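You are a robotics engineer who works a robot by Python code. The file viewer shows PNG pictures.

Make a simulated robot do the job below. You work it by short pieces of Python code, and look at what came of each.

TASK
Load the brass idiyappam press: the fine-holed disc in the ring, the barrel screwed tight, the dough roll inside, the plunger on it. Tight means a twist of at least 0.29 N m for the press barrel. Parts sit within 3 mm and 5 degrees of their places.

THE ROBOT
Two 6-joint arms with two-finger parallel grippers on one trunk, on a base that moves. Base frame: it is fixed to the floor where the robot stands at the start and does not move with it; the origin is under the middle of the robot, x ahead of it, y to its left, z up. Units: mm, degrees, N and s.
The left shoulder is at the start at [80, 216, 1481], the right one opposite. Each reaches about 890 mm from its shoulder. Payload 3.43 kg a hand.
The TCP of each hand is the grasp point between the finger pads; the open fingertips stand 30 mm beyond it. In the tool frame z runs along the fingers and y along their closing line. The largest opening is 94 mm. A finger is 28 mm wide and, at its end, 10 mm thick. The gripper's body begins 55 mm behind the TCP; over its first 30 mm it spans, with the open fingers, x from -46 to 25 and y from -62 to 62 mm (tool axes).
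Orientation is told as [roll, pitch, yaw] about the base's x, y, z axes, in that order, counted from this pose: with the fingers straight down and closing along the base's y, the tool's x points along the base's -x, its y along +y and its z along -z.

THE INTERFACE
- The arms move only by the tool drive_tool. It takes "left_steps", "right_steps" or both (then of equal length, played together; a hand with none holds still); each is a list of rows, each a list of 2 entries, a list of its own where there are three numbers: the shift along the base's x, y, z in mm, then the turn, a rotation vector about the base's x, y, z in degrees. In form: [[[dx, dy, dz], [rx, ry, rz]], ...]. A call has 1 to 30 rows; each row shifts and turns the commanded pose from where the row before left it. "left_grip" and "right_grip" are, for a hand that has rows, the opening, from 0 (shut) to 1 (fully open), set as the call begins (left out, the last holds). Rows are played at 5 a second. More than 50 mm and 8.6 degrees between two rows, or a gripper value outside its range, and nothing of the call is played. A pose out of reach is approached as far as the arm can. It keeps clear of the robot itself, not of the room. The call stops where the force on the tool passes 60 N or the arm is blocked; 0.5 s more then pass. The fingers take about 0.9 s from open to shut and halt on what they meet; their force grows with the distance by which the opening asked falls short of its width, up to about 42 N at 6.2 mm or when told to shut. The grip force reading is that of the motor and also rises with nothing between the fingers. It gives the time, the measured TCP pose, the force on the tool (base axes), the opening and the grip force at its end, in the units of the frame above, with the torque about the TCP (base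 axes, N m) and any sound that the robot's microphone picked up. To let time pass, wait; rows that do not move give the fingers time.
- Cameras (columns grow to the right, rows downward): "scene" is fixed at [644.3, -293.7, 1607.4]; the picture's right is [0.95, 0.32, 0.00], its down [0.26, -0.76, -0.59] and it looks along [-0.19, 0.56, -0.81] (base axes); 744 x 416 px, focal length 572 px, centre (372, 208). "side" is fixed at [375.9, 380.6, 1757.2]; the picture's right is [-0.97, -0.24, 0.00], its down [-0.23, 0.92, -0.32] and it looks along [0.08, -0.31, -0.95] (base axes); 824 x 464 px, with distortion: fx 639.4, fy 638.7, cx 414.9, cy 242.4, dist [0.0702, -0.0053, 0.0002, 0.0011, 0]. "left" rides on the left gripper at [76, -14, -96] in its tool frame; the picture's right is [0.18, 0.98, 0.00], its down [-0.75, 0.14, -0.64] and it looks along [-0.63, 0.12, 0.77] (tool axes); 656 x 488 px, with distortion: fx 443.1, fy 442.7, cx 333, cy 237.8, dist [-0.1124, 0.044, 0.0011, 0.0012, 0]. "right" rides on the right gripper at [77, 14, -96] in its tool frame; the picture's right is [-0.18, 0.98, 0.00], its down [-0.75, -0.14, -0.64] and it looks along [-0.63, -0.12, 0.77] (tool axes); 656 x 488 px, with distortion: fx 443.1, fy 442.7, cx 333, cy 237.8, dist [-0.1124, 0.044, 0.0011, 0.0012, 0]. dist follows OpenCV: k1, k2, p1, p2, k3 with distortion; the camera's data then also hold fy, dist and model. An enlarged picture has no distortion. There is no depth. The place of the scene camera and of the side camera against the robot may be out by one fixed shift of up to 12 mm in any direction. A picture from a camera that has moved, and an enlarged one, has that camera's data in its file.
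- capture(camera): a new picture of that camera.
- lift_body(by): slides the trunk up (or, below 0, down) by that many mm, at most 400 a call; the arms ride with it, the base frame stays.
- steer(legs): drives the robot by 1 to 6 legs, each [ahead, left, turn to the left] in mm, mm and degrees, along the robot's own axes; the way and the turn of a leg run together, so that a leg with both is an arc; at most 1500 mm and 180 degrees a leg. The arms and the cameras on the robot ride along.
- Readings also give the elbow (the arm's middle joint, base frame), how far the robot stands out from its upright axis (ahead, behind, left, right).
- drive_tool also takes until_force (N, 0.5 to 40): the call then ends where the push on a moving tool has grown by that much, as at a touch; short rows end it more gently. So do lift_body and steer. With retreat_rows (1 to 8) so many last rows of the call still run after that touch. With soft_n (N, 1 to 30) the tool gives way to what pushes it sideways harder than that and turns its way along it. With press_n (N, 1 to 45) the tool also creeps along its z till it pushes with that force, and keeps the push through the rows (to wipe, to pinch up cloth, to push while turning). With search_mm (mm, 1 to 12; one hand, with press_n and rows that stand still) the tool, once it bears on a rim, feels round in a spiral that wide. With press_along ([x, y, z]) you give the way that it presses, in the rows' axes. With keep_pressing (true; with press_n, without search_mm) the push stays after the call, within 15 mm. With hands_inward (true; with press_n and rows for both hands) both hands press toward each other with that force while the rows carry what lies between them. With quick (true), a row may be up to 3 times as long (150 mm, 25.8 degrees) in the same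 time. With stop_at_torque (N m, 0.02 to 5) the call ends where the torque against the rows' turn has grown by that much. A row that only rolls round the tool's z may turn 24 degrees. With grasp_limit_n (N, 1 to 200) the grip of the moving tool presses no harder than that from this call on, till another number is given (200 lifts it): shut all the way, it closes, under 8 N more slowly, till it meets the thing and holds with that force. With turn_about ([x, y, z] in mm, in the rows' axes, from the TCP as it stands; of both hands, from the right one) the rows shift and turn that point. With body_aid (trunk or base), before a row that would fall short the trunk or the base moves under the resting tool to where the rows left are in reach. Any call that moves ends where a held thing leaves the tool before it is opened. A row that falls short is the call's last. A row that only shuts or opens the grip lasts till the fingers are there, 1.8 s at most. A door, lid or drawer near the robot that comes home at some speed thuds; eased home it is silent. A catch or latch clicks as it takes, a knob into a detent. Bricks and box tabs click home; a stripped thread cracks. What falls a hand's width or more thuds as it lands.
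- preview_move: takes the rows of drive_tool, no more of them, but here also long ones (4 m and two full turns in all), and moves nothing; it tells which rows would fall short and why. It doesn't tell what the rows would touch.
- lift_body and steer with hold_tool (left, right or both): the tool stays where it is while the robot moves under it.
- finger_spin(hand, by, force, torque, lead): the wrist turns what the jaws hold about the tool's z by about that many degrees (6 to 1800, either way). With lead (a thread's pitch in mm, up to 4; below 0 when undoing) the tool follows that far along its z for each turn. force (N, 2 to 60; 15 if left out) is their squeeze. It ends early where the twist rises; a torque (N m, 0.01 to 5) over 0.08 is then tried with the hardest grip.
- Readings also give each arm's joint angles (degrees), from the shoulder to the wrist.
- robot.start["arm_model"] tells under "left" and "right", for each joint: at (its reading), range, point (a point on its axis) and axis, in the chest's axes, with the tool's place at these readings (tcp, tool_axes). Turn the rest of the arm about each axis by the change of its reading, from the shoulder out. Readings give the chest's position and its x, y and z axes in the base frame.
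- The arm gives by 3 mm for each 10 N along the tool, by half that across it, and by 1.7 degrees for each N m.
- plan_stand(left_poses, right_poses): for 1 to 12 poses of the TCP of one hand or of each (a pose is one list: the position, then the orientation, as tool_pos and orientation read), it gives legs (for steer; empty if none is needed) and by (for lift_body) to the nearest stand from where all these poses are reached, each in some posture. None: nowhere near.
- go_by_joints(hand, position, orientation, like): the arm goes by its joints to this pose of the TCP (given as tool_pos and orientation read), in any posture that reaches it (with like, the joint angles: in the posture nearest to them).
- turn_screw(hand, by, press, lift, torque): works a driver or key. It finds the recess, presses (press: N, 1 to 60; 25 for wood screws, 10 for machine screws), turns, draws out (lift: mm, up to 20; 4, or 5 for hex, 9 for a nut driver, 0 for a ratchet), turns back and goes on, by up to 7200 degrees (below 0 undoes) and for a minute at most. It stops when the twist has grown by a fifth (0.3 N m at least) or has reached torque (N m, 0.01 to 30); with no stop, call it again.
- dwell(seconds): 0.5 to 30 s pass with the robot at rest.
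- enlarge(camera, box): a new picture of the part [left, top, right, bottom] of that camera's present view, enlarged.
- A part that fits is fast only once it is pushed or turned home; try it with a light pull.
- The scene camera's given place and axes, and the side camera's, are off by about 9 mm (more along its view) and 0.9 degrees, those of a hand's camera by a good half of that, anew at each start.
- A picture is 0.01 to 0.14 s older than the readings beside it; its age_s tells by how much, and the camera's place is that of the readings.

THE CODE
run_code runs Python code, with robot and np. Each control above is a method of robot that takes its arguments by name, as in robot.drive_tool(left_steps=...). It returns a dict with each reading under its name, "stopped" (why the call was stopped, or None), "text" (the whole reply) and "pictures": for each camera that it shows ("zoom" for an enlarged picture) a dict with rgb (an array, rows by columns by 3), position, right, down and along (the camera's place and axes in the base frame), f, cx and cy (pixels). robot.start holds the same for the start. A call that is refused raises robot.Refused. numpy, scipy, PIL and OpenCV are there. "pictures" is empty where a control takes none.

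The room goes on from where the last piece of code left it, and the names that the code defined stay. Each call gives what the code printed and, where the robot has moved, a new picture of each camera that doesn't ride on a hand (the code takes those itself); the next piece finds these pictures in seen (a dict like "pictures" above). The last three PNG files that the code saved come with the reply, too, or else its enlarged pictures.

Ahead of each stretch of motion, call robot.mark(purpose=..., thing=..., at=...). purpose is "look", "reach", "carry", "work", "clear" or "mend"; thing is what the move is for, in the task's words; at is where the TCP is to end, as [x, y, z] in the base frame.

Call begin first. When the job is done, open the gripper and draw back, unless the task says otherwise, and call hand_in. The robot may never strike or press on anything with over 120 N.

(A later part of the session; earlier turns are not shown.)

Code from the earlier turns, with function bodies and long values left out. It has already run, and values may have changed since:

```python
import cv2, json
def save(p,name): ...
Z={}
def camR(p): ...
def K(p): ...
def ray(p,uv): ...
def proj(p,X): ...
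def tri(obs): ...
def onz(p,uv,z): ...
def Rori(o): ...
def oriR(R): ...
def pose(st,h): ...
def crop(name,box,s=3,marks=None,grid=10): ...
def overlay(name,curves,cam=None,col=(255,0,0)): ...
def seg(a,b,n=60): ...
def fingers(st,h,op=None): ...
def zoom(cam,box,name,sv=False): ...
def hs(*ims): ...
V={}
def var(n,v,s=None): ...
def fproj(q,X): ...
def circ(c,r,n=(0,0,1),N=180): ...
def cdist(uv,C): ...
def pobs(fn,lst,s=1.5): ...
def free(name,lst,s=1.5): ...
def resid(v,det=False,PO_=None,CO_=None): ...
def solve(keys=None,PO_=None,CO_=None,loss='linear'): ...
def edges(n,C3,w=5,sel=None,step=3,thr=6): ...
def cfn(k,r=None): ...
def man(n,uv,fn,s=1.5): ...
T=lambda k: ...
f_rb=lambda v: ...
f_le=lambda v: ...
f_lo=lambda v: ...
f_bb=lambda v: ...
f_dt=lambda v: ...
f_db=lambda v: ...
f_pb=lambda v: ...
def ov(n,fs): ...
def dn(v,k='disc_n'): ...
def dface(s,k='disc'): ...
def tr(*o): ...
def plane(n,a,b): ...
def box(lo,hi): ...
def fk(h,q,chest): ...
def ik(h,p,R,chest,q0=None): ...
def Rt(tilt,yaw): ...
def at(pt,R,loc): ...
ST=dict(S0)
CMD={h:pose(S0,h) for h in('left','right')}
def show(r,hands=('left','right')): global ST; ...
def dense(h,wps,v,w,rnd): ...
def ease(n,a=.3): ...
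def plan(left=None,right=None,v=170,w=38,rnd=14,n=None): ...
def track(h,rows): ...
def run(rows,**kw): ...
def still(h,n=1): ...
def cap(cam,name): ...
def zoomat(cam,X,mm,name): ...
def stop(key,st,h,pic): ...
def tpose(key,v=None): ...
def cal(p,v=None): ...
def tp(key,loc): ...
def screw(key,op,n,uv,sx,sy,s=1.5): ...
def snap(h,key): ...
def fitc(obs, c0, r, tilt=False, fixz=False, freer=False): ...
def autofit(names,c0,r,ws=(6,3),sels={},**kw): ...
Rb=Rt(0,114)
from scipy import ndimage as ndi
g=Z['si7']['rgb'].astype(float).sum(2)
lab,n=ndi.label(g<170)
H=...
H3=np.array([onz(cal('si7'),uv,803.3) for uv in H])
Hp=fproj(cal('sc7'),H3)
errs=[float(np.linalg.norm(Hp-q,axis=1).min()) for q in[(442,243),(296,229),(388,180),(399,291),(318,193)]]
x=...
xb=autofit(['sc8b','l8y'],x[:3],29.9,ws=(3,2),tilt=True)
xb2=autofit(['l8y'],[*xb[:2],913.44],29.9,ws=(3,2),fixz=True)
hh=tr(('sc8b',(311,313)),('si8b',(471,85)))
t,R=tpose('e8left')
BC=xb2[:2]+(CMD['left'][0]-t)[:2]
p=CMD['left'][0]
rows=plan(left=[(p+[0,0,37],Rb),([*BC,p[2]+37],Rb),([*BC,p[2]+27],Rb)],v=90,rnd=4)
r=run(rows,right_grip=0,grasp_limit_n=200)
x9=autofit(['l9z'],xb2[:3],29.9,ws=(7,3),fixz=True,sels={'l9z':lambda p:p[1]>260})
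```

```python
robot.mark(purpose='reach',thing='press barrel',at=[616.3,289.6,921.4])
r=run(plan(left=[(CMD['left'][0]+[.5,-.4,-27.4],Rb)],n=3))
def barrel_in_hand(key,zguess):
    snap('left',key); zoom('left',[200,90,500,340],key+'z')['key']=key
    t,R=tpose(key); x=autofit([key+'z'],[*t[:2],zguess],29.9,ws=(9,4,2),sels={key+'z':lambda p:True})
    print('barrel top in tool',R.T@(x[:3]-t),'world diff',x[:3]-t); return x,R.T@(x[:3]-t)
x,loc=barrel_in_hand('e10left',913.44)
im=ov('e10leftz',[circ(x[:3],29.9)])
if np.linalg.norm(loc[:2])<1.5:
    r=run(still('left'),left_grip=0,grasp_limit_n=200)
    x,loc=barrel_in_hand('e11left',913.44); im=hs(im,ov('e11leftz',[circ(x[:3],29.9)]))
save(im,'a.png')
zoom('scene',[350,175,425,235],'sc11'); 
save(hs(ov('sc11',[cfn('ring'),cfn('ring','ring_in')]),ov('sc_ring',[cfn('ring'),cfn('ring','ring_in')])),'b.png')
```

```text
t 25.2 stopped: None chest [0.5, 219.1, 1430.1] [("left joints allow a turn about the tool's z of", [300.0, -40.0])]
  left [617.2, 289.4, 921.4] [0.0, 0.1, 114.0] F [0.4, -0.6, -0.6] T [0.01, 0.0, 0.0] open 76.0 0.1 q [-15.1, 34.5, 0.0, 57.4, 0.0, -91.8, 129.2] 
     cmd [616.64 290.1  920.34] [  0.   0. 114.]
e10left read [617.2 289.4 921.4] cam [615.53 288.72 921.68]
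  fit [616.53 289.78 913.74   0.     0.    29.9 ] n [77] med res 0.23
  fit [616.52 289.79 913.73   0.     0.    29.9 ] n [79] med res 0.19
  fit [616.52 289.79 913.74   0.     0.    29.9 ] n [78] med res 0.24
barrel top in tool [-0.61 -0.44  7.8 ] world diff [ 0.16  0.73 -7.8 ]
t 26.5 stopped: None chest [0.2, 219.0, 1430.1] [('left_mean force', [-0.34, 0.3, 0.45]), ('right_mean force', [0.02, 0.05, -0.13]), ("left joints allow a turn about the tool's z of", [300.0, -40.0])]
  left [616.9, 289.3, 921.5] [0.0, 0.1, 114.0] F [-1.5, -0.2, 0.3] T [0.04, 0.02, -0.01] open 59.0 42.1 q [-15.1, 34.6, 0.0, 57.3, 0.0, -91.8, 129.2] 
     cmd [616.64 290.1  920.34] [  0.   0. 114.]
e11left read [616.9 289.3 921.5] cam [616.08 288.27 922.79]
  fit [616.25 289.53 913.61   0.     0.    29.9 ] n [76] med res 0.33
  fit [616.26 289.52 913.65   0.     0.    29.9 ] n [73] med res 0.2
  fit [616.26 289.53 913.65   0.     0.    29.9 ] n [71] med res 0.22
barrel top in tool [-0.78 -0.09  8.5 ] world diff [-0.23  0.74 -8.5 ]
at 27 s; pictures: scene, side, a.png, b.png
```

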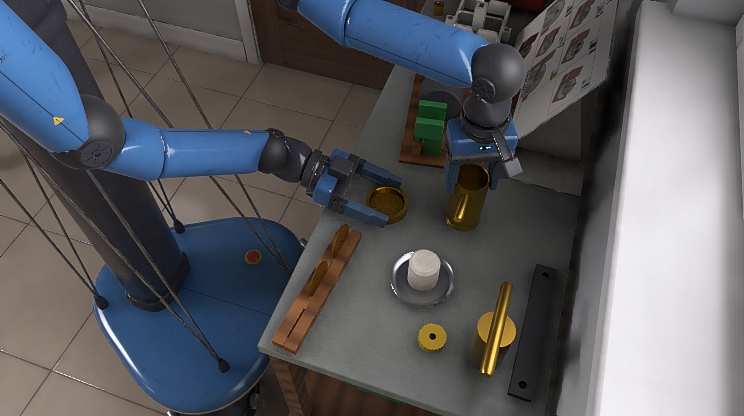

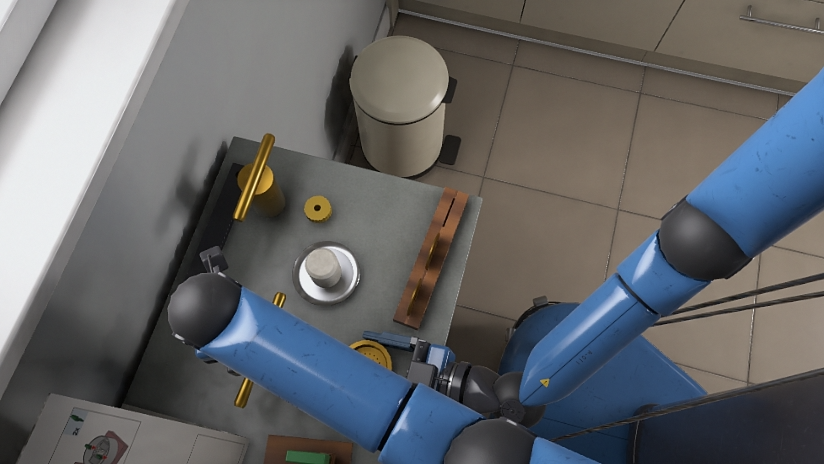

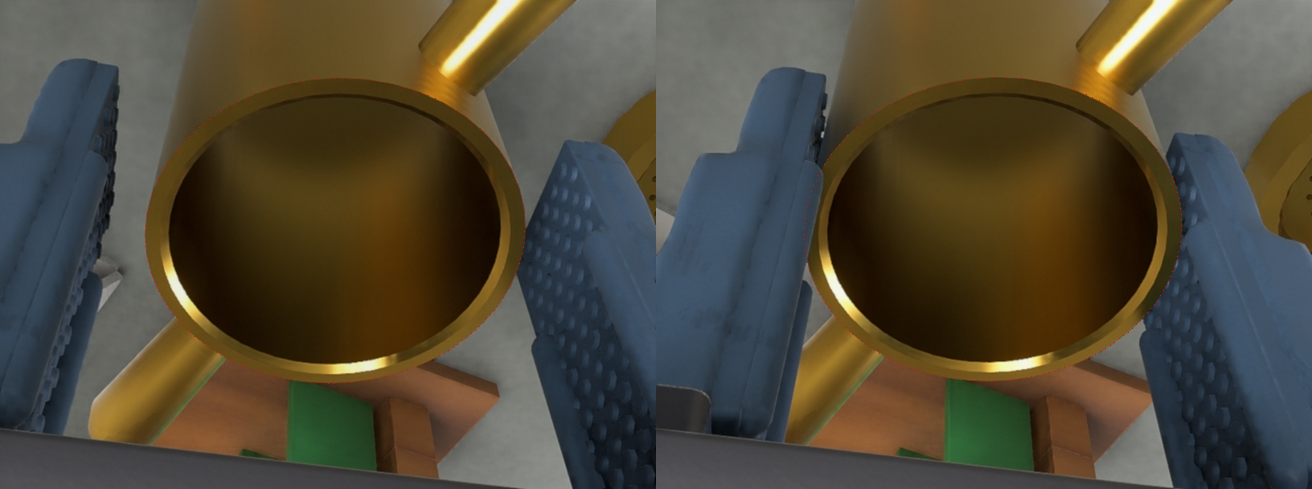

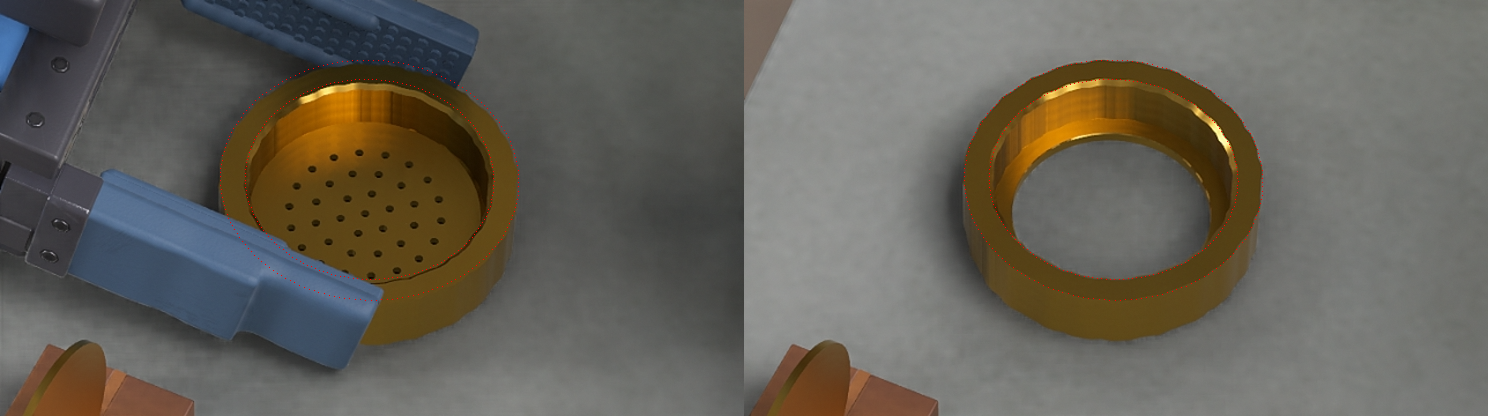

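```python
sel=lambda p: not(p[0]<385 and p[1]>215)
a0=autofit(['sc_ring'],V['ring'][:3],31.55,ws=(2,),fixz=True,sels={'sc_ring':sel})
a1=autofit(['sc11'],V['ring'][:3]+[.1,-1.1,0],31.55,ws=(2,2),fixz=True,sels={'sc11':sel})
print(onz(cal('sc11'),(365,213),803.39)-[481.84,270.38,803.39])
RC=V['ring'][:2]+(a1-a0)[:2]; print(RC)
bl=np.array([-.7,0,8.3]); R1=Rt(0,143)
b0=CMD['left'][0]+Rb@bl; sh=np.r_[RC-[616.3,289.6],0]
wps=[(at(b0+[0,0,38],Rb,bl),Rb),(at(b0+sh*[.55,.9,0]+[0,0,42],Rt(0,130),bl),Rt(0,130)),(at(b0+sh+[0,0,36],R1,bl),R1),(at(b0+sh+[0,0,26],R1,bl),R1)]
rows=plan(left=wps,v=110,rnd=9)
print([p.round().tolist() for p,R in track('left',rows['left_steps'])]); pv=robot.preview_move(**rows)['text']; print(pv)
assert pv.startswith('every row')
robot.mark(purpose='carry',thing='press barrel',at=[*RC.round(1).tolist(),937.0])
r=run(rows)
x,loc=barrel_in_hand('e12left',939)
zoom('scene',[350,165,425,230],'sc12'); zoomat('scene',[*RC,880],90,'sc12b')
fs=[circ([*RC,816.5],31.55),circ([*x[:2],x[2]-115],29.9),circ(x[:3],29.9)]
save(hs(ov('sc12',fs),ov('sc12b',fs)),'a.png'); save(hs(ov('e12left_p',fs),ov('e12leftz',fs[2:])),'b.png')
```

```text
fit [482.11 271.34 816.48  -0.     0.    31.55] n [54] med res 0.45
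  fit [482.47 270.07 816.48   0.    -0.    31.55] n [62] med res 0.49
  fit [482.49 270.08 816.48   0.    -0.    31.55] n [61] med res 0.5
[ 0.27 -1.01  0.  ]
[482.65 270.01]
[[617.0, 290.0, 925.0], [617.0, 290.0, 935.0], [616.0, 290.0, 950.0], [604.0, 287.0, 959.0], [584.0, 282.0, 960.0], [564.0, 277.0, 961.0], [544.0, 273.0, 962.0], [523.0, 272.0, 960.0], [503.0, 271.0, 958.0], [489.0, 271.0, 955.0], [484.0, 271.0, 949.0], [483.0, 271.0, 946.0]]
every row is in reach
t 29.2 stopped: None chest [1.0, 219.1, 1430.1] [("left joints allow a turn about the tool's z of", [330.0, 0.0])]
  left [482.4, 269.8, 947.2] [0.1, 0.1, 142.8] F [0.4, 0.2, -4.3] T [0.02, 0.01, -0.01] open 59.0 42.2 q [-22.2, 13.4, 0.0, 95.0, 0.0, -108.3, 165.1] 
     cmd [483.27 270.72 946.34] [  0.   0. 143.]
e12left read [482.4 269.8 947.2] cam [481.86 270.2  948.06]
  fit [481.55 270.49 939.04  -0.     0.    29.9 ] n [77] med res 0.61
  fit [481.55 270.49 939.06  -0.     0.    29.9 ] n [76] med res 0.28
  fit [481.56 270.51 939.05  -0.     0.    29.9 ] n [74] med res 0.24
barrel top in tool [-0.78 -0.06  8.58] world diff [-0.57  0.51 -8.58]
at 29 s; pictures: scene, side, a.png, b.png
```

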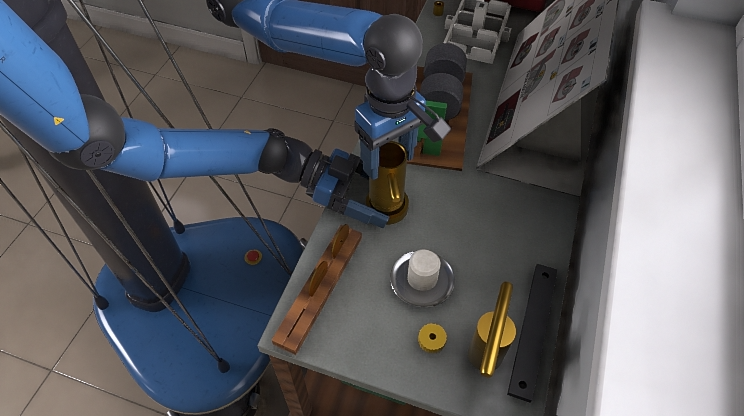

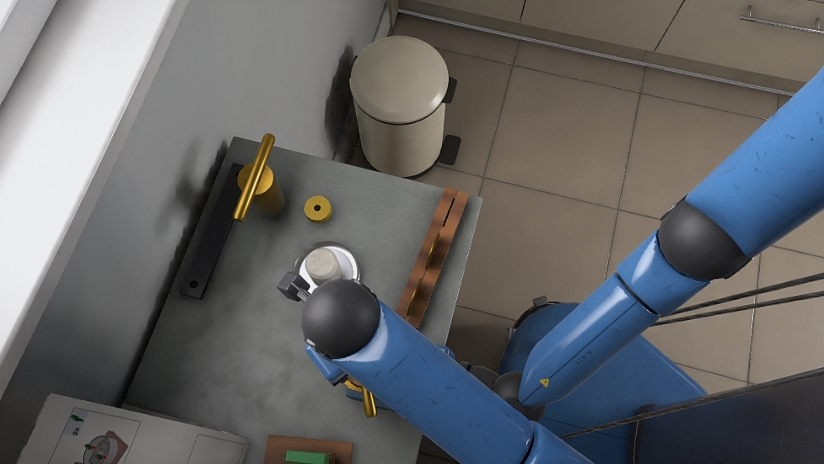

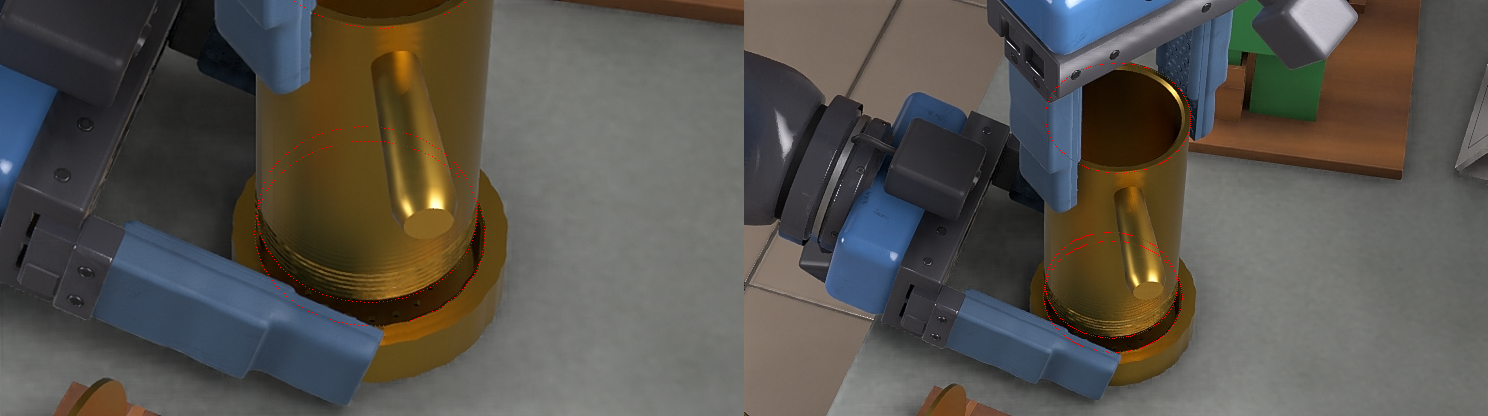

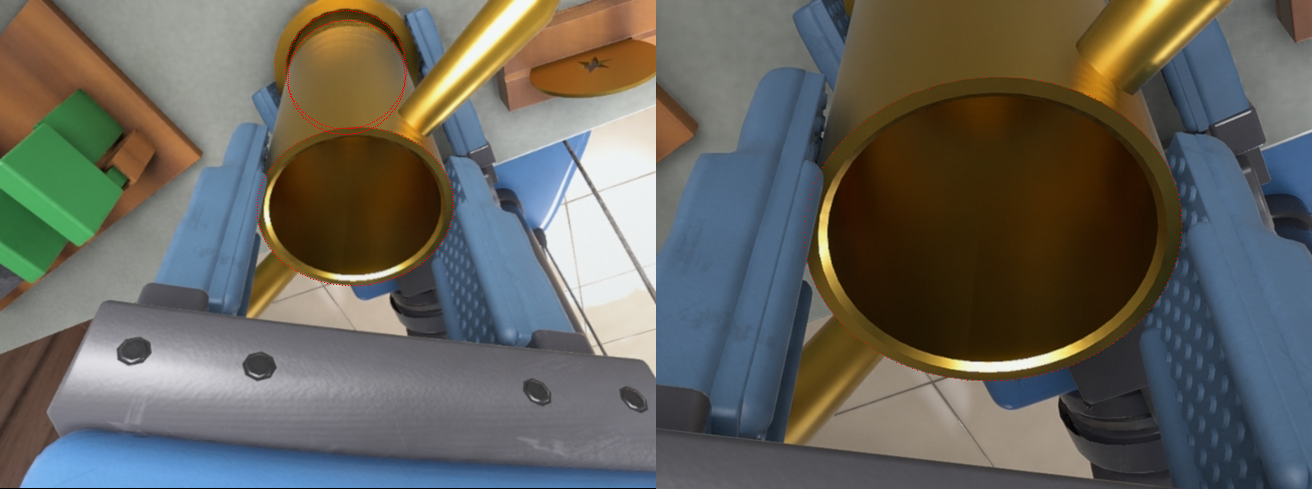

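```python
rows={'left_steps':[[[1.0,-.7,-3],[0,0,0]]]+[[[0,0,-2],[0,0,0]]]*8}
r=run(rows,until_force=5); show(r,['right']); print(r['text'][:400])
x,loc=barrel_in_hand('e13left',r['left_tool_pos'][2]-8.5)
zoom('scene',[350,165,425,230],'sc13'); zoomat('scene',[*RC,880],90,'sc13b')
fs=[circ([*RC,816.5],31.55),circ(x[:3],29.9)]
save(hs(Z['sc13']['rgb'],ov('sc13b',fs)),'a.png')
zoom('left',[260,0,440,135],'l13'); save(Z['l13'],'b.png')
```

```text
t 31.5 stopped: stopped in row 9 (left hand): the force on the tool changed by as much as was asked; the commanded pose now lies on the row's line, as far along as the tool got chest [0.9, 219.1, 1430.0] [("left joints allow a turn about the tool's z of", [330.0, 0.0]), ('stopped in row 9 (left hand)', "the force on the tool changed by as much as was asked; the commanded pose now lies on the row's line, as far along as the tool got")]
  left [484.3, 269.5, 933.0] [0.1, 0.2, 142.8] F [0.2, 0.2, -3.3] T [0.02, -0.04, 0.05] open 59.0 42.2 q [-22.2, 13.3, 0.0, 92.6, 0.0, -105.7, 165.1] 
     cmd [484.3 269.5 933. ] [  0.1   0.2 142.8]
t 31.5 stopped: stopped in row 9 (left hand): the force on the tool changed by as much as was asked; the commanded pose now lies on the row's line, as far along as the tool got chest [0.9, 219.1, 1430.0] [("left joints allow a turn about the tool's z of", [330.0, 0.0]), ('stopped in row 9 (left hand)', "the force on the tool changed by as much as was asked; the commanded pose now lies on the row's line, as far along as the tool got")]
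  right [467.0, 270.1, 824.7] [1.1, -76.0, -1.1] F [1.2, 0.1, -0.1] T [0.01, 0.08, 0.0] open 74.6 42.2 q [-54.9, 6.5, 0.0, 51.0, -96.8, -53.0, 120.5] 
     cmd [467.25 272.41 823.38] [  0.74 -76.1   -0.91]
clock: 31.5
left_tool_pos: [484.3, 269.5, 933.0]
left_orientation: [0.1, 0.2, 142.8]
left_force: [0.2, 0.2, -3.3]
left_ft_torque: [0.02, -0.04, 0.05]
left_opening: 59.0
left_finger_force: 42.2
left_joint angles: [-22.2, 13.3, 0.0, 92.6, 0.0, -105.7, 165.1]
left_elbow: [194.1, 389.2, 1088.1]
right_tool_pos: [467.0, 270.1, 824.7]
right_orientation: [1.1, -76.0, -1.1]
right_force: [1.2, 0.1, -0.1]
ri
e13left read [484.3 269.5 933. ] cam [483.89 268.41 932.97]
  fit [483.61 269.41 924.46  -0.     0.    29.9 ] n [80] med res 0.38
  fit [483.65 269.39 924.55   0.     0.    29.9 ] n [78] med res 0.19
  fit [483.65 269.4  924.54   0.     0.    29.9 ] n [74] med res 0.24
barrel top in tool [-0.65 -0.09  8.44] world diff [-0.44  0.45 -8.45]
at 32 s; pictures: scene, side, a.png, b.png
```

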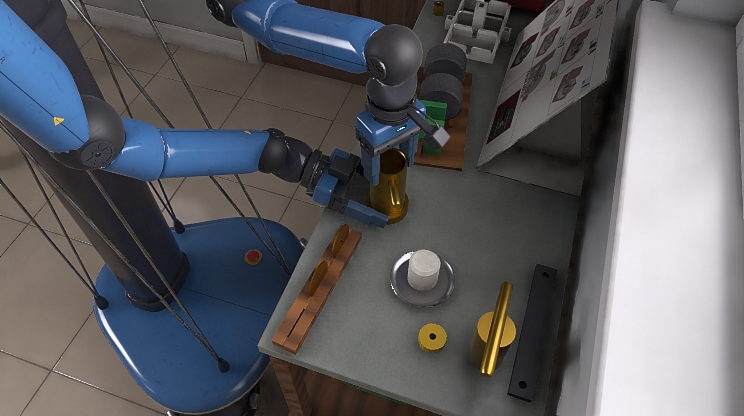

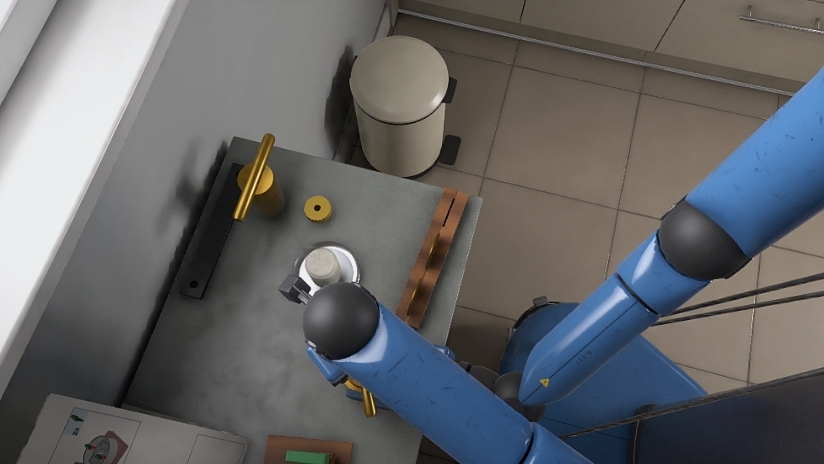

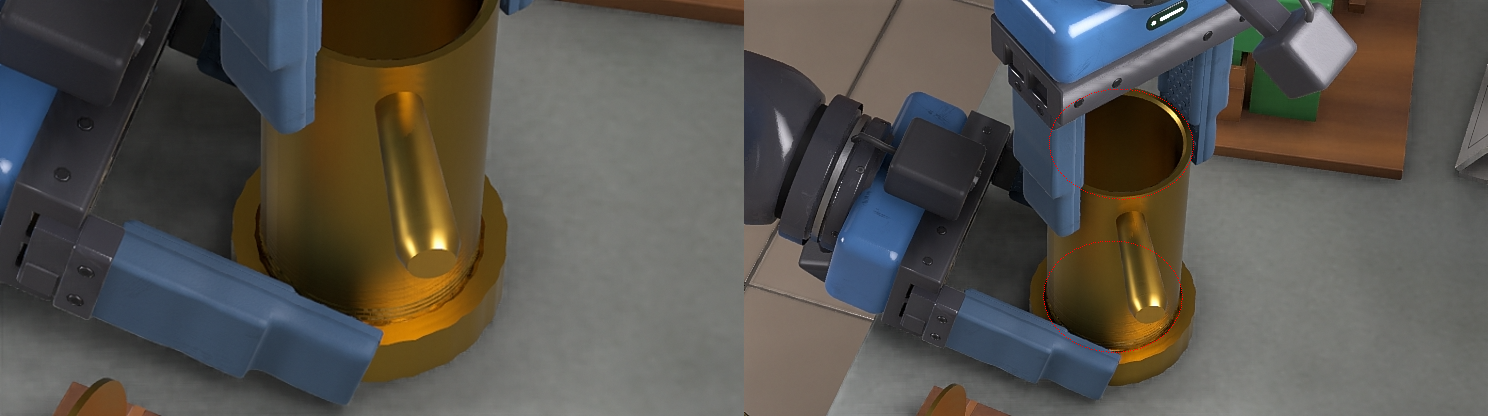

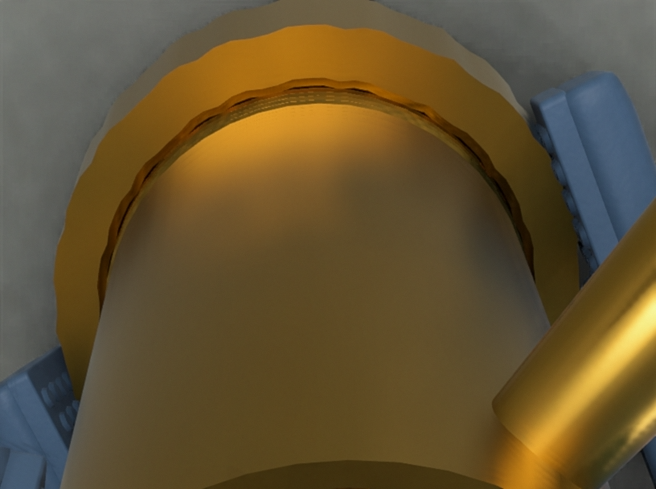

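```python
def rollrows(total,peak,h='left',dz=None):
    n=int(np.ceil(abs(total)/peak/.85)); d=np.diff(ease(n,.15))*total; ax=-CMD[h][1][:,2]
    return {h+'_steps':[[[0,0,0],[0,0,float(a)]] for a in d]}
robot.mark(purpose='work',thing='press barrel',at=[*RC.round(1).tolist(),927.0])
rows=rollrows(-330,18); print([round(x[1][2],1) for x in rows['left_steps']]); pv=robot.preview_move(**rows)['text']; print(pv)
assert pv.startswith('every row')
r=run(rows,press_n=6,stop_at_torque=.25,grasp_limit_n=18); show(r,['right'])
x,loc=barrel_in_hand('e14left',r['left_tool_pos'][2]-8.5)
zoom('scene',[350,165,425,230],'sc14'); zoomat('scene',[*RC,880],90,'sc14b')
fs=[circ([*RC,816.5],31.55),circ(x[:3],29.9)]
save(hs(Z['sc14']['rgb'],ov('sc14b',fs)),'a.png'); save(hs(Z['e13left_p']['rgb'],Z['e14left_p']['rgb']),'b.png')
```

```text
[-3.9, -9.3, -14.0, -17.2, -17.3, -17.3, -17.3, -17.3, -17.3, -17.3, -17.3, -17.3, -17.3, -17.3, -17.3, -17.3, -17.3, -17.3, -17.1, -13.7, -9.0, -3.5]
every row is in reach
t 36.3 stopped: None chest [0.6, 219.0, 1430.1] [("left joints allow a turn about the tool's z of", [0.0, -330.0])]
  left [484.2, 269.0, 930.8] [0.1, 0.1, 173.1] F [-0.2, 1.5, 1.4] T [0.0, -0.02, 0.0] open 59.2 18.3 q [-22.2, 13.3, 0.0, 92.2, -0.1, -105.5, -164.6] 
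     cmd [484.2 269.  930.8] [  0.1   0.1 173.1]
t 36.3 stopped: None chest [0.6, 219.0, 1430.1] [("left joints allow a turn about the tool's z of", [0.0, -330.0])]
  right [466.9, 269.8, 824.6] [0.8, -75.9, -1.0] F [1.3, -0.7, 1.2] T [-0.04, 0.17, -0.05] open 74.6 41.4 q [-55.0, 6.6, 0.0, 50.8, -96.9, -53.1, 120.6] 
     cmd [467.25 272.41 823.38] [  0.74 -76.1   -0.91]
e14left read [484.2 269.  930.8] cam [483.24 268.99 932.17]
  fit [482.97 269.13 922.92  -0.     0.    29.9 ] n [83] med res 0.53
  fit [482.99 269.15 922.98  -0.     0.    29.9 ] n [75] med res 0.21
  fit [483.   269.16 922.99  -0.     0.    29.9 ] n [77] med res 0.25
barrel top in tool [-0.75 -0.08  8.5 ] world diff [-0.72  0.16 -8.5 ]
at 36 s; pictures: scene, side, a.png, b.png
```

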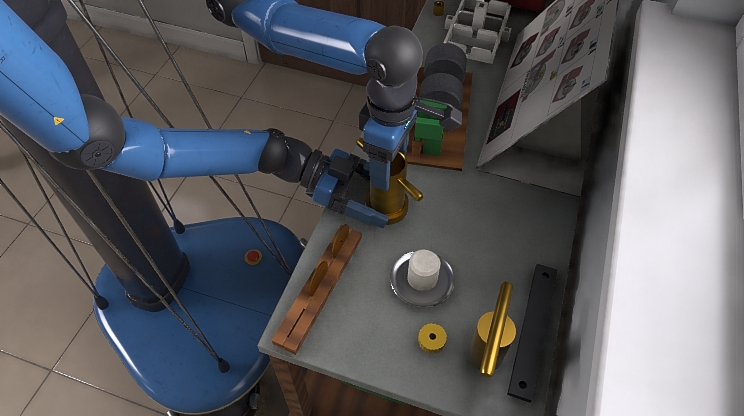

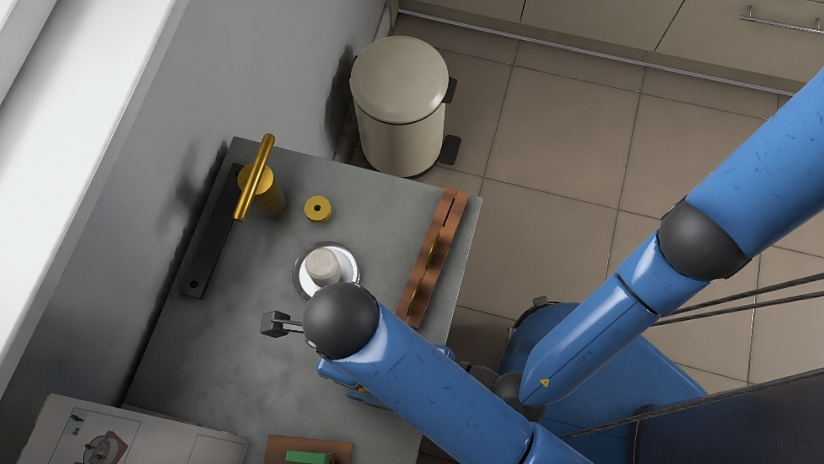

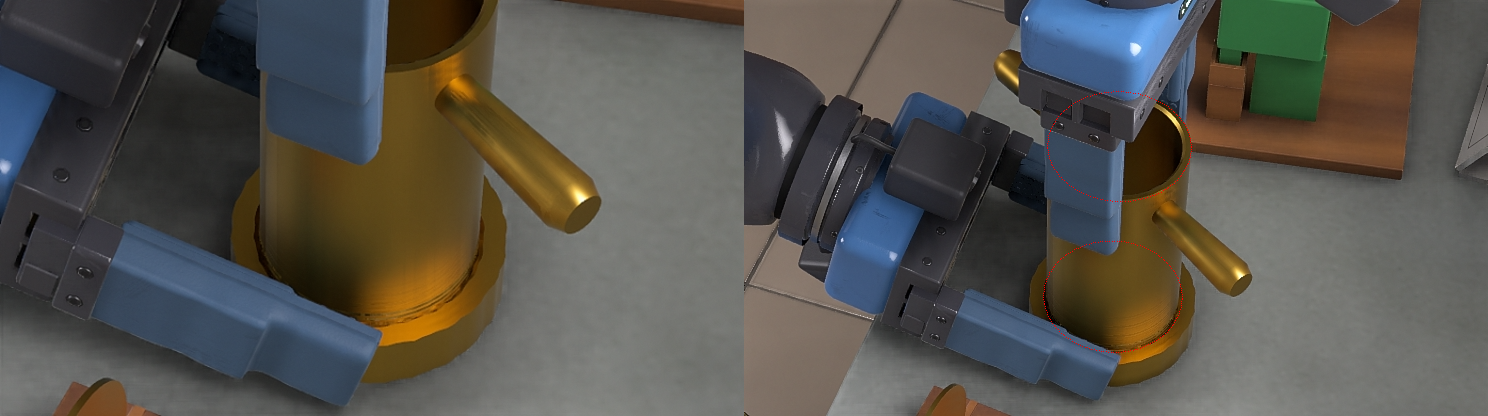

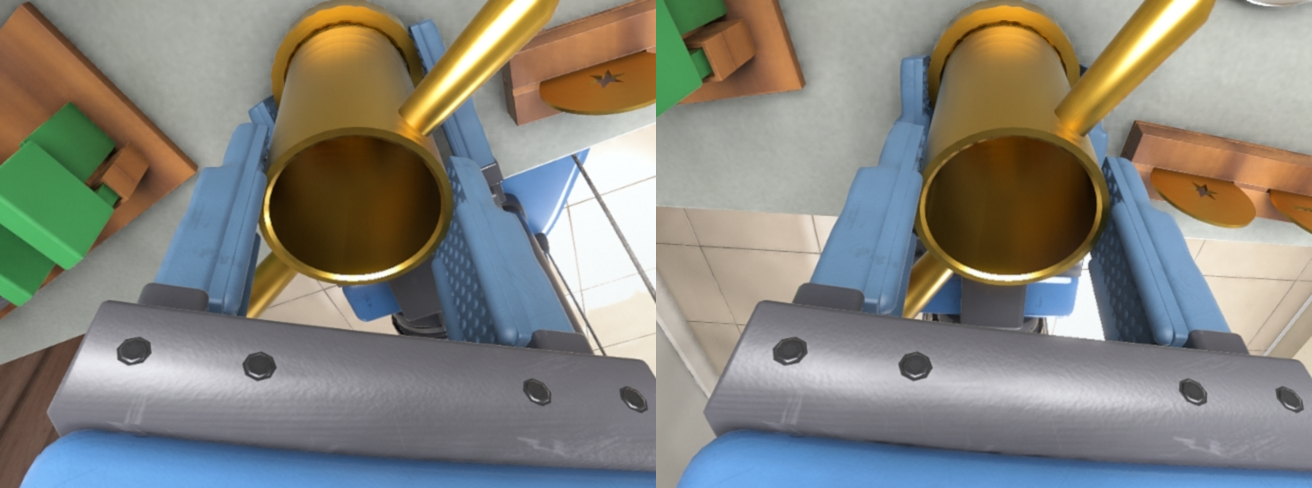

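```python
def rewind(total,up,down,dxy=(0,0)):
    n=int(np.ceil(total/23/.85)); a=ease(n,.15)*total; a=np.r_[0,a]  # first row mostly lifts
    a[1]=1.5; a[2]=max(a[2],8)
    z=np.full(len(a),float(up)); z[0]=0; z[1]=.45*up; z[2]=.9*up; z[-3]=up-.15*down; z[-2]=up-.7*down; z[-1]=up-down
    rows=[[[0,0,float(dz)],[0,0,float(da)]] for dz,da in zip(np.diff(z),np.diff(a))]
    return rows
def rewind(total,up,down,dxy=(0,0)):
    head=[[[0,0,.4*up],[0,0,2]],[[dxy[0],dxy[1],.6*up],[0,0,8]]]; tail=[[[0,0,-.6*down],[0,0,8]],[[0,0,-.4*down],[0,0,2]]]
    rest=total-20-32; n=int(np.ceil(rest/23.5))
    return {'left_steps':head+[[[0,0,0],[0,0,16]]]+[[[0,0,0],[0,0,rest/n]]]*n+[[[0,0,0],[0,0,16]]]+tail}
rows=rewind(330,20,14,(-.5,.4)); pv=robot.preview_move(**rows)['text']; print(pv); assert pv.startswith('every row')
r=run(still('left'),left_grip=72/94)
r=run(rows); assert not r['stopped']
x,loc=barrel_in_hand('e15left',923)
assert np.linalg.norm(loc[:2])<1.5
r=run(still('left'),left_grip=0,grasp_limit_n=18)
r=run(rollrows(-330,18),press_n=6,stop_at_torque=.2); show(r,['right'])
x,loc=barrel_in_hand('e16left',r['left_tool_pos'][2]-loc[2])
zoom('scene',[350,165,425,230],'sc16'); zoomat('scene',[*RC,880],90,'sc16b')
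fs=[circ([*RC,816.5],31.55),circ(x[:3],29.9)]
save(hs(Z['sc16']['rgb'],ov('sc16b',fs)),'a.png'); save(hs(Z['e15left_p']['rgb'],Z['e16left_p']['rgb']),'b.png')
```

```text
every row is in reach
t 37.4 stopped: None chest [0.7, 219.0, 1430.1] [('left_mean force', [-0.19, 0.19, -0.93]), ('right_mean force', [0.43, -0.5, 0.09]), ("left joints allow a turn about the tool's z of", [0.0, -330.0])]
  left [484.1, 269.8, 930.9] [0.0, 0.0, 173.2] F [0.4, 0.3, -0.2] T [0.01, 0.0, 0.0] open 72.3 0.0 q [-22.2, 13.4, 0.0, 92.1, -0.1, -105.4, -164.6] 
     cmd [484.2 269.  930.8] [  0.1   0.1 173.1]
t 41.4 stopped: None chest [0.4, 219.0, 1430.1] [("left joints allow a turn about the tool's z of", [330.0, 0.0])]
  left [482.0, 269.3, 935.6] [-0.2, -0.2, 143.2] F [-0.4, -0.6, 0.1] T [-0.04, 0.03, 0.02] open 72.3 0.0 q [-22.3, 13.4, 0.0, 92.8, -0.2, -106.2, 165.6] 
     cmd [483.7 269.4 936.8] [  0.1   0.1 143.1]
e15left read [482.  269.3 935.6] cam [482.53 269.65 935.48]
  fit [482.36 269.71 923.23  -0.     0.    29.9 ] n [82] med res 0.25
  fit [482.36 269.71 923.23  -0.     0.    29.9 ] n [88] med res 0.25
  fit [482.35 269.71 923.22  -0.     0.    29.9 ] n [87] med res 0.24
barrel top in tool [-0.04 -0.2  12.32] world diff [  0.09   0.24 -12.32]
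t 43.2 stopped: None chest [0.6, 219.0, 1430.0] [('left_mean force', [-0.33, 0.18, 0.1]), ('right_mean force', [-0.55, -0.01, 0.1]), ("left joints allow a turn about the tool's z of", [330.0, 0.0])]
  left [482.2, 269.3, 935.6] [-0.1, -0.2, 142.8] F [0.1, -0.1, 0.7] T [0.02, 0.03, 0.02] open 59.5 16.9 q [-22.2, 13.4, 0.0, 92.8, -0.2, -106.3, 165.1] 
     cmd [483.7 269.4 936.8] [  0.1   0.1 143.1]
t 48.0 stopped: None chest [-0.5, 218.8, 1431.9] [("left joints allow a turn about the tool's z of", [0.0, -330.0])]
  left [483.0, 268.9, 932.7] [0.0, -0.1, 173.2] F [-0.9, 1.7, 6.7] T [-0.01, 0.1, 0.04] open 59.5 17.2 q [-22.2, 13.4, 0.0, 92.3, -0.1, -105.9, -164.5] 
     cmd [483.  268.9 932.7] [  0.   -0.1 173.2]
t 48.0 stopped: None chest [-0.5, 218.8, 1431.9] [("left joints allow a turn about the tool's z of", [0.0, -330.0])]
  right [466.5, 269.2, 822.3] [1.0, -75.9, -1.2] F [1.3, -0.9, 0.3] T [0.12, -0.04, 0.06] open 74.6 41.4 q [-54.9, 6.7, 0.0, 50.6, -96.9, -53.0, 120.8] 
     cmd [467.25 272.41 823.38] [  0.74 -76.1   -0.91]
e16left read [483.  268.9 932.7] cam [483.63 269.44 933.73]
  fit [483.16 269.28 921.02  -0.     0.    29.9 ] n [84] med res 0.4
  fit [483.18 269.3  921.05  -0.     0.    29.9 ] n [81] med res 0.17
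  fit [483.17 269.3  921.02  -0.     0.    29.9 ] n [79] med res 0.21
barrel top in tool [-0.14 -0.11 12.19] world diff [ -0.15   0.13 -12.19]
at 48 s; pictures: scene, side, a.png, b.png
```

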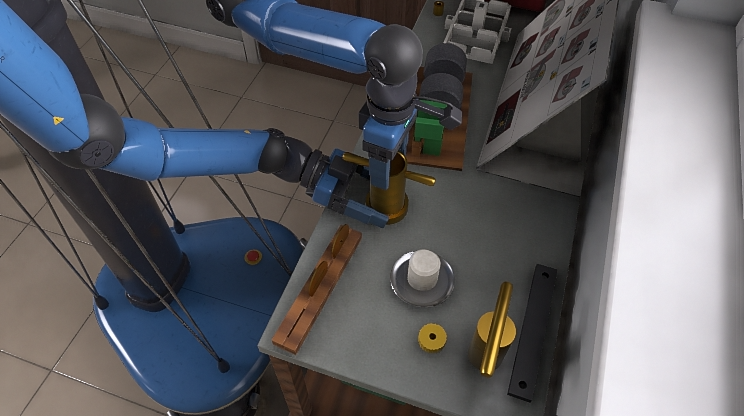

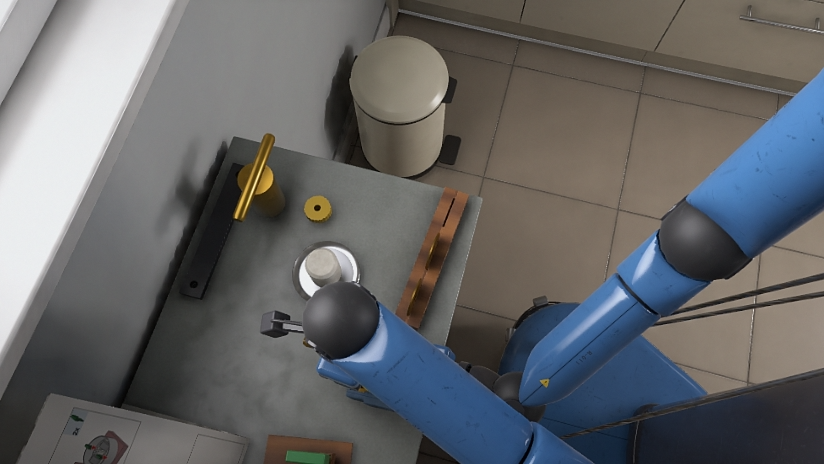

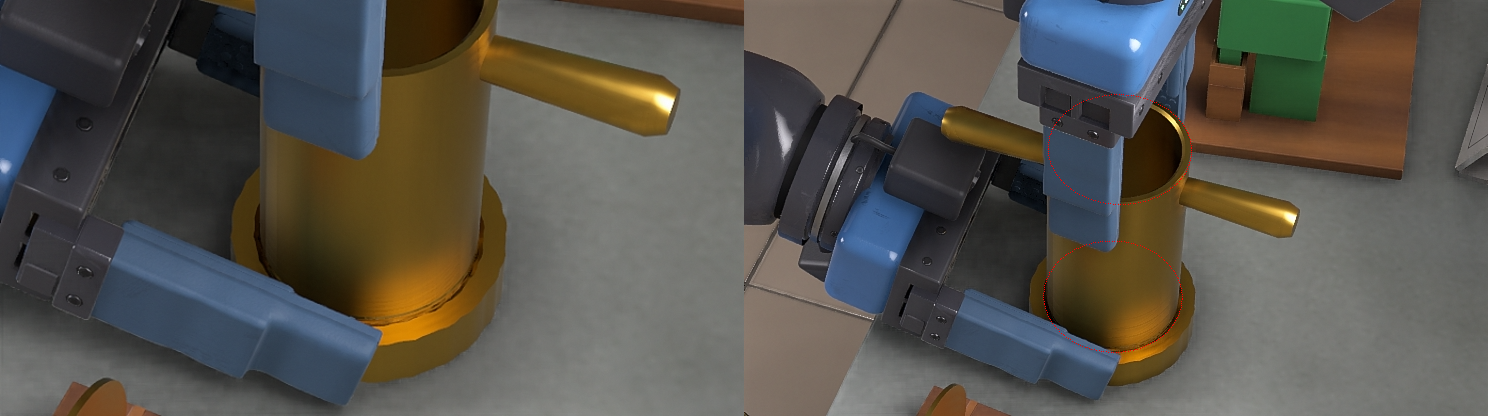

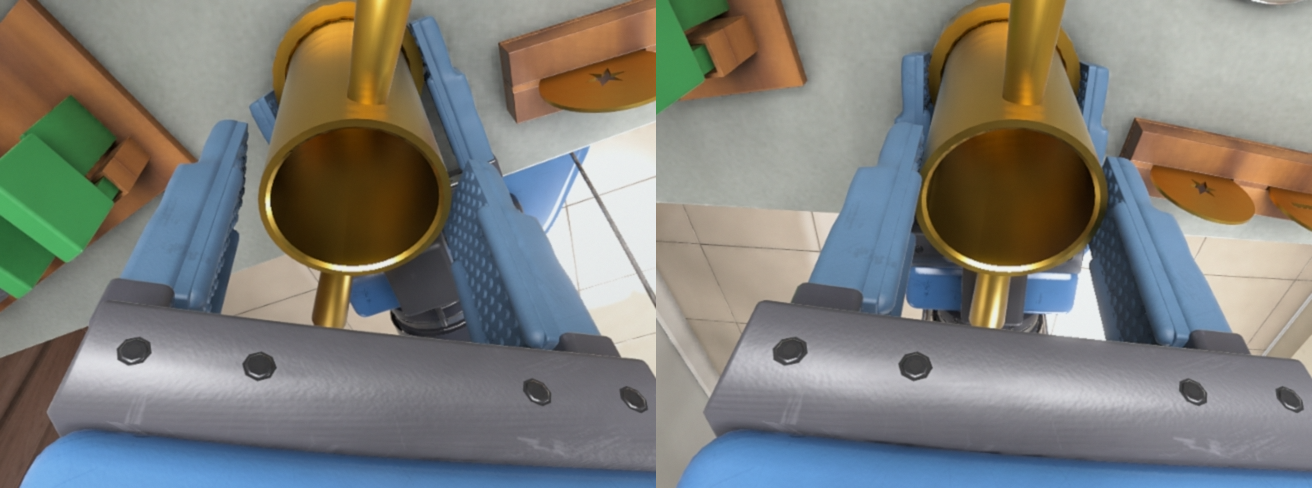

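```python
rows=rewind(330,17,15,(0,.2)); pv=robot.preview_move(**rows)['text']; print(pv); assert pv.startswith('every row')
r=run(still('left'),left_grip=72/94)
r=run(rows); assert not r['stopped']
x,loc=barrel_in_hand('e17left',921)
assert np.linalg.norm(loc[:2])<1.5
r=run(still('left'),left_grip=0,grasp_limit_n=12)
r=run(rollrows(-330,16),press_n=5,stop_at_torque=.18); show(r,['right'])
x,loc=barrel_in_hand('e18left',r['left_tool_pos'][2]-loc[2])
zoom('scene',[350,165,425,230],'sc18'); zoomat('scene',[*RC,880],90,'sc18b')
fs=[circ([*RC,816.5],31.55),circ(x[:3],29.9)]
save(hs(Z['sc18']['rgb'],ov('sc18b',fs)),'a.png'); save(hs(Z['e17left_p']['rgb'],Z['e18left_p']['rgb']),'b.png')
```

```text
every row is in reach
t 49.1 stopped: None chest [0.7, 218.4, 1430.3] [('left_mean force', [-0.19, 0.22, 0.47]), ('right_mean force', [-0.31, -0.37, -0.1]), ("left joints allow a turn about the tool's z of", [0.0, -330.0])]
  left [483.3, 268.9, 932.3] [0.0, -0.1, 173.2] F [-0.2, -0.1, -0.3] T [-0.01, -0.01, 0.0] open 71.7 0.1 q [-22.2, 13.4, 0.0, 92.4, 0.0, -105.9, -164.5] 
     cmd [483.  268.9 932.7] [  0.   -0.1 173.2]
t 53.1 stopped: None chest [0.7, 218.4, 1430.4] [("left joints allow a turn about the tool's z of", [330.0, 0.0])]
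  left [482.7, 269.9, 932.6] [0.2, -0.4, 143.2] F [-0.3, 0.1, 0.1] T [-0.02, 0.0, -0.01] open 71.7 0.1 q [-22.0, 13.3, 0.0, 92.3, 0.1, -105.9, 165.4] 
     cmd [483.  269.1 934.7] [  0.   -0.1 143.2]
e17left read [482.7 269.9 932.6] cam [482.04 270.31 932.93]
  fit [482.57 269.62 921.84  -0.     0.    29.9 ] n [88] med res 0.25
  fit [482.61 269.57 921.99  -0.     0.    29.9 ] n [89] med res 0.17
  fit [482.59 269.58 921.95  -0.     0.    29.9 ] n [86] med res 0.21
barrel top in tool [ 0.56  0.25 10.81] world diff [  0.22  -0.52 -10.81]
t 54.9 stopped: None chest [0.5, 218.4, 1430.4] [('left_mean force', [-0.17, 0.12, 0.55]), ('right_mean force', [-0.08, -0.55, -0.07]), ("left joints allow a turn about the tool's z of", [330.0, 0.0])]
  left [482.6, 269.4, 932.8] [0.0, -0.1, 143.3] F [-0.2, 0.3, 0.9] T [-0.07, 0.04, -0.07] open 59.7 12.2 q [-22.2, 13.3, 0.0, 92.4, -0.1, -105.7, 165.4] 
     cmd [483.  269.1 934.7] [  0.   -0.1 143.2]
t 60.3 stopped: None chest [-0.1, 217.9, 1431.5] [("left joints allow a turn about the tool's z of", [0.0, -330.0])]
  left [481.7, 269.8, 930.5] [0.0, -0.1, 173.1] F [-0.9, 0.7, 6.2] T [0.01, 0.03, 0.07] open 59.7 12.0 q [-22.1, 13.2, 0.0, 92.0, 0.1, -105.3, -164.7] 
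     cmd [481.7 269.8 930.5] [  0.   -0.1 173.1]
t 60.3 stopped: None chest [-0.1, 217.9, 1431.5] [("left joints allow a turn about the tool's z of", [0.0, -330.0])]
  right [466.4, 269.2, 822.3] [1.1, -75.9, -1.2] F [0.4, 0.8, 0.1] T [0.03, 0.04, -0.11] open 74.6 42.6 q [-54.9, 6.7, 0.0, 50.7, -96.9, -53.0, 120.7] 
     cmd [467.25 272.41 823.38] [  0.74 -76.1   -0.91]
e18left read [481.7 269.8 930.5] cam [483.05 269.5  929.1 ]
  fit [482.53 269.72 919.13  -0.     0.    29.9 ] n [83] med res 0.27
  fit [482.55 269.73 919.16  -0.     0.    29.9 ] n [80] med res 0.25
  fit [482.53 269.73 919.14  -0.     0.    29.9 ] n [76] med res 0.21
barrel top in tool [ 0.16 -0.1  10.66] world diff [  0.16   0.08 -10.66]
at 60 s; pictures: scene, side, a.png, b.png
```

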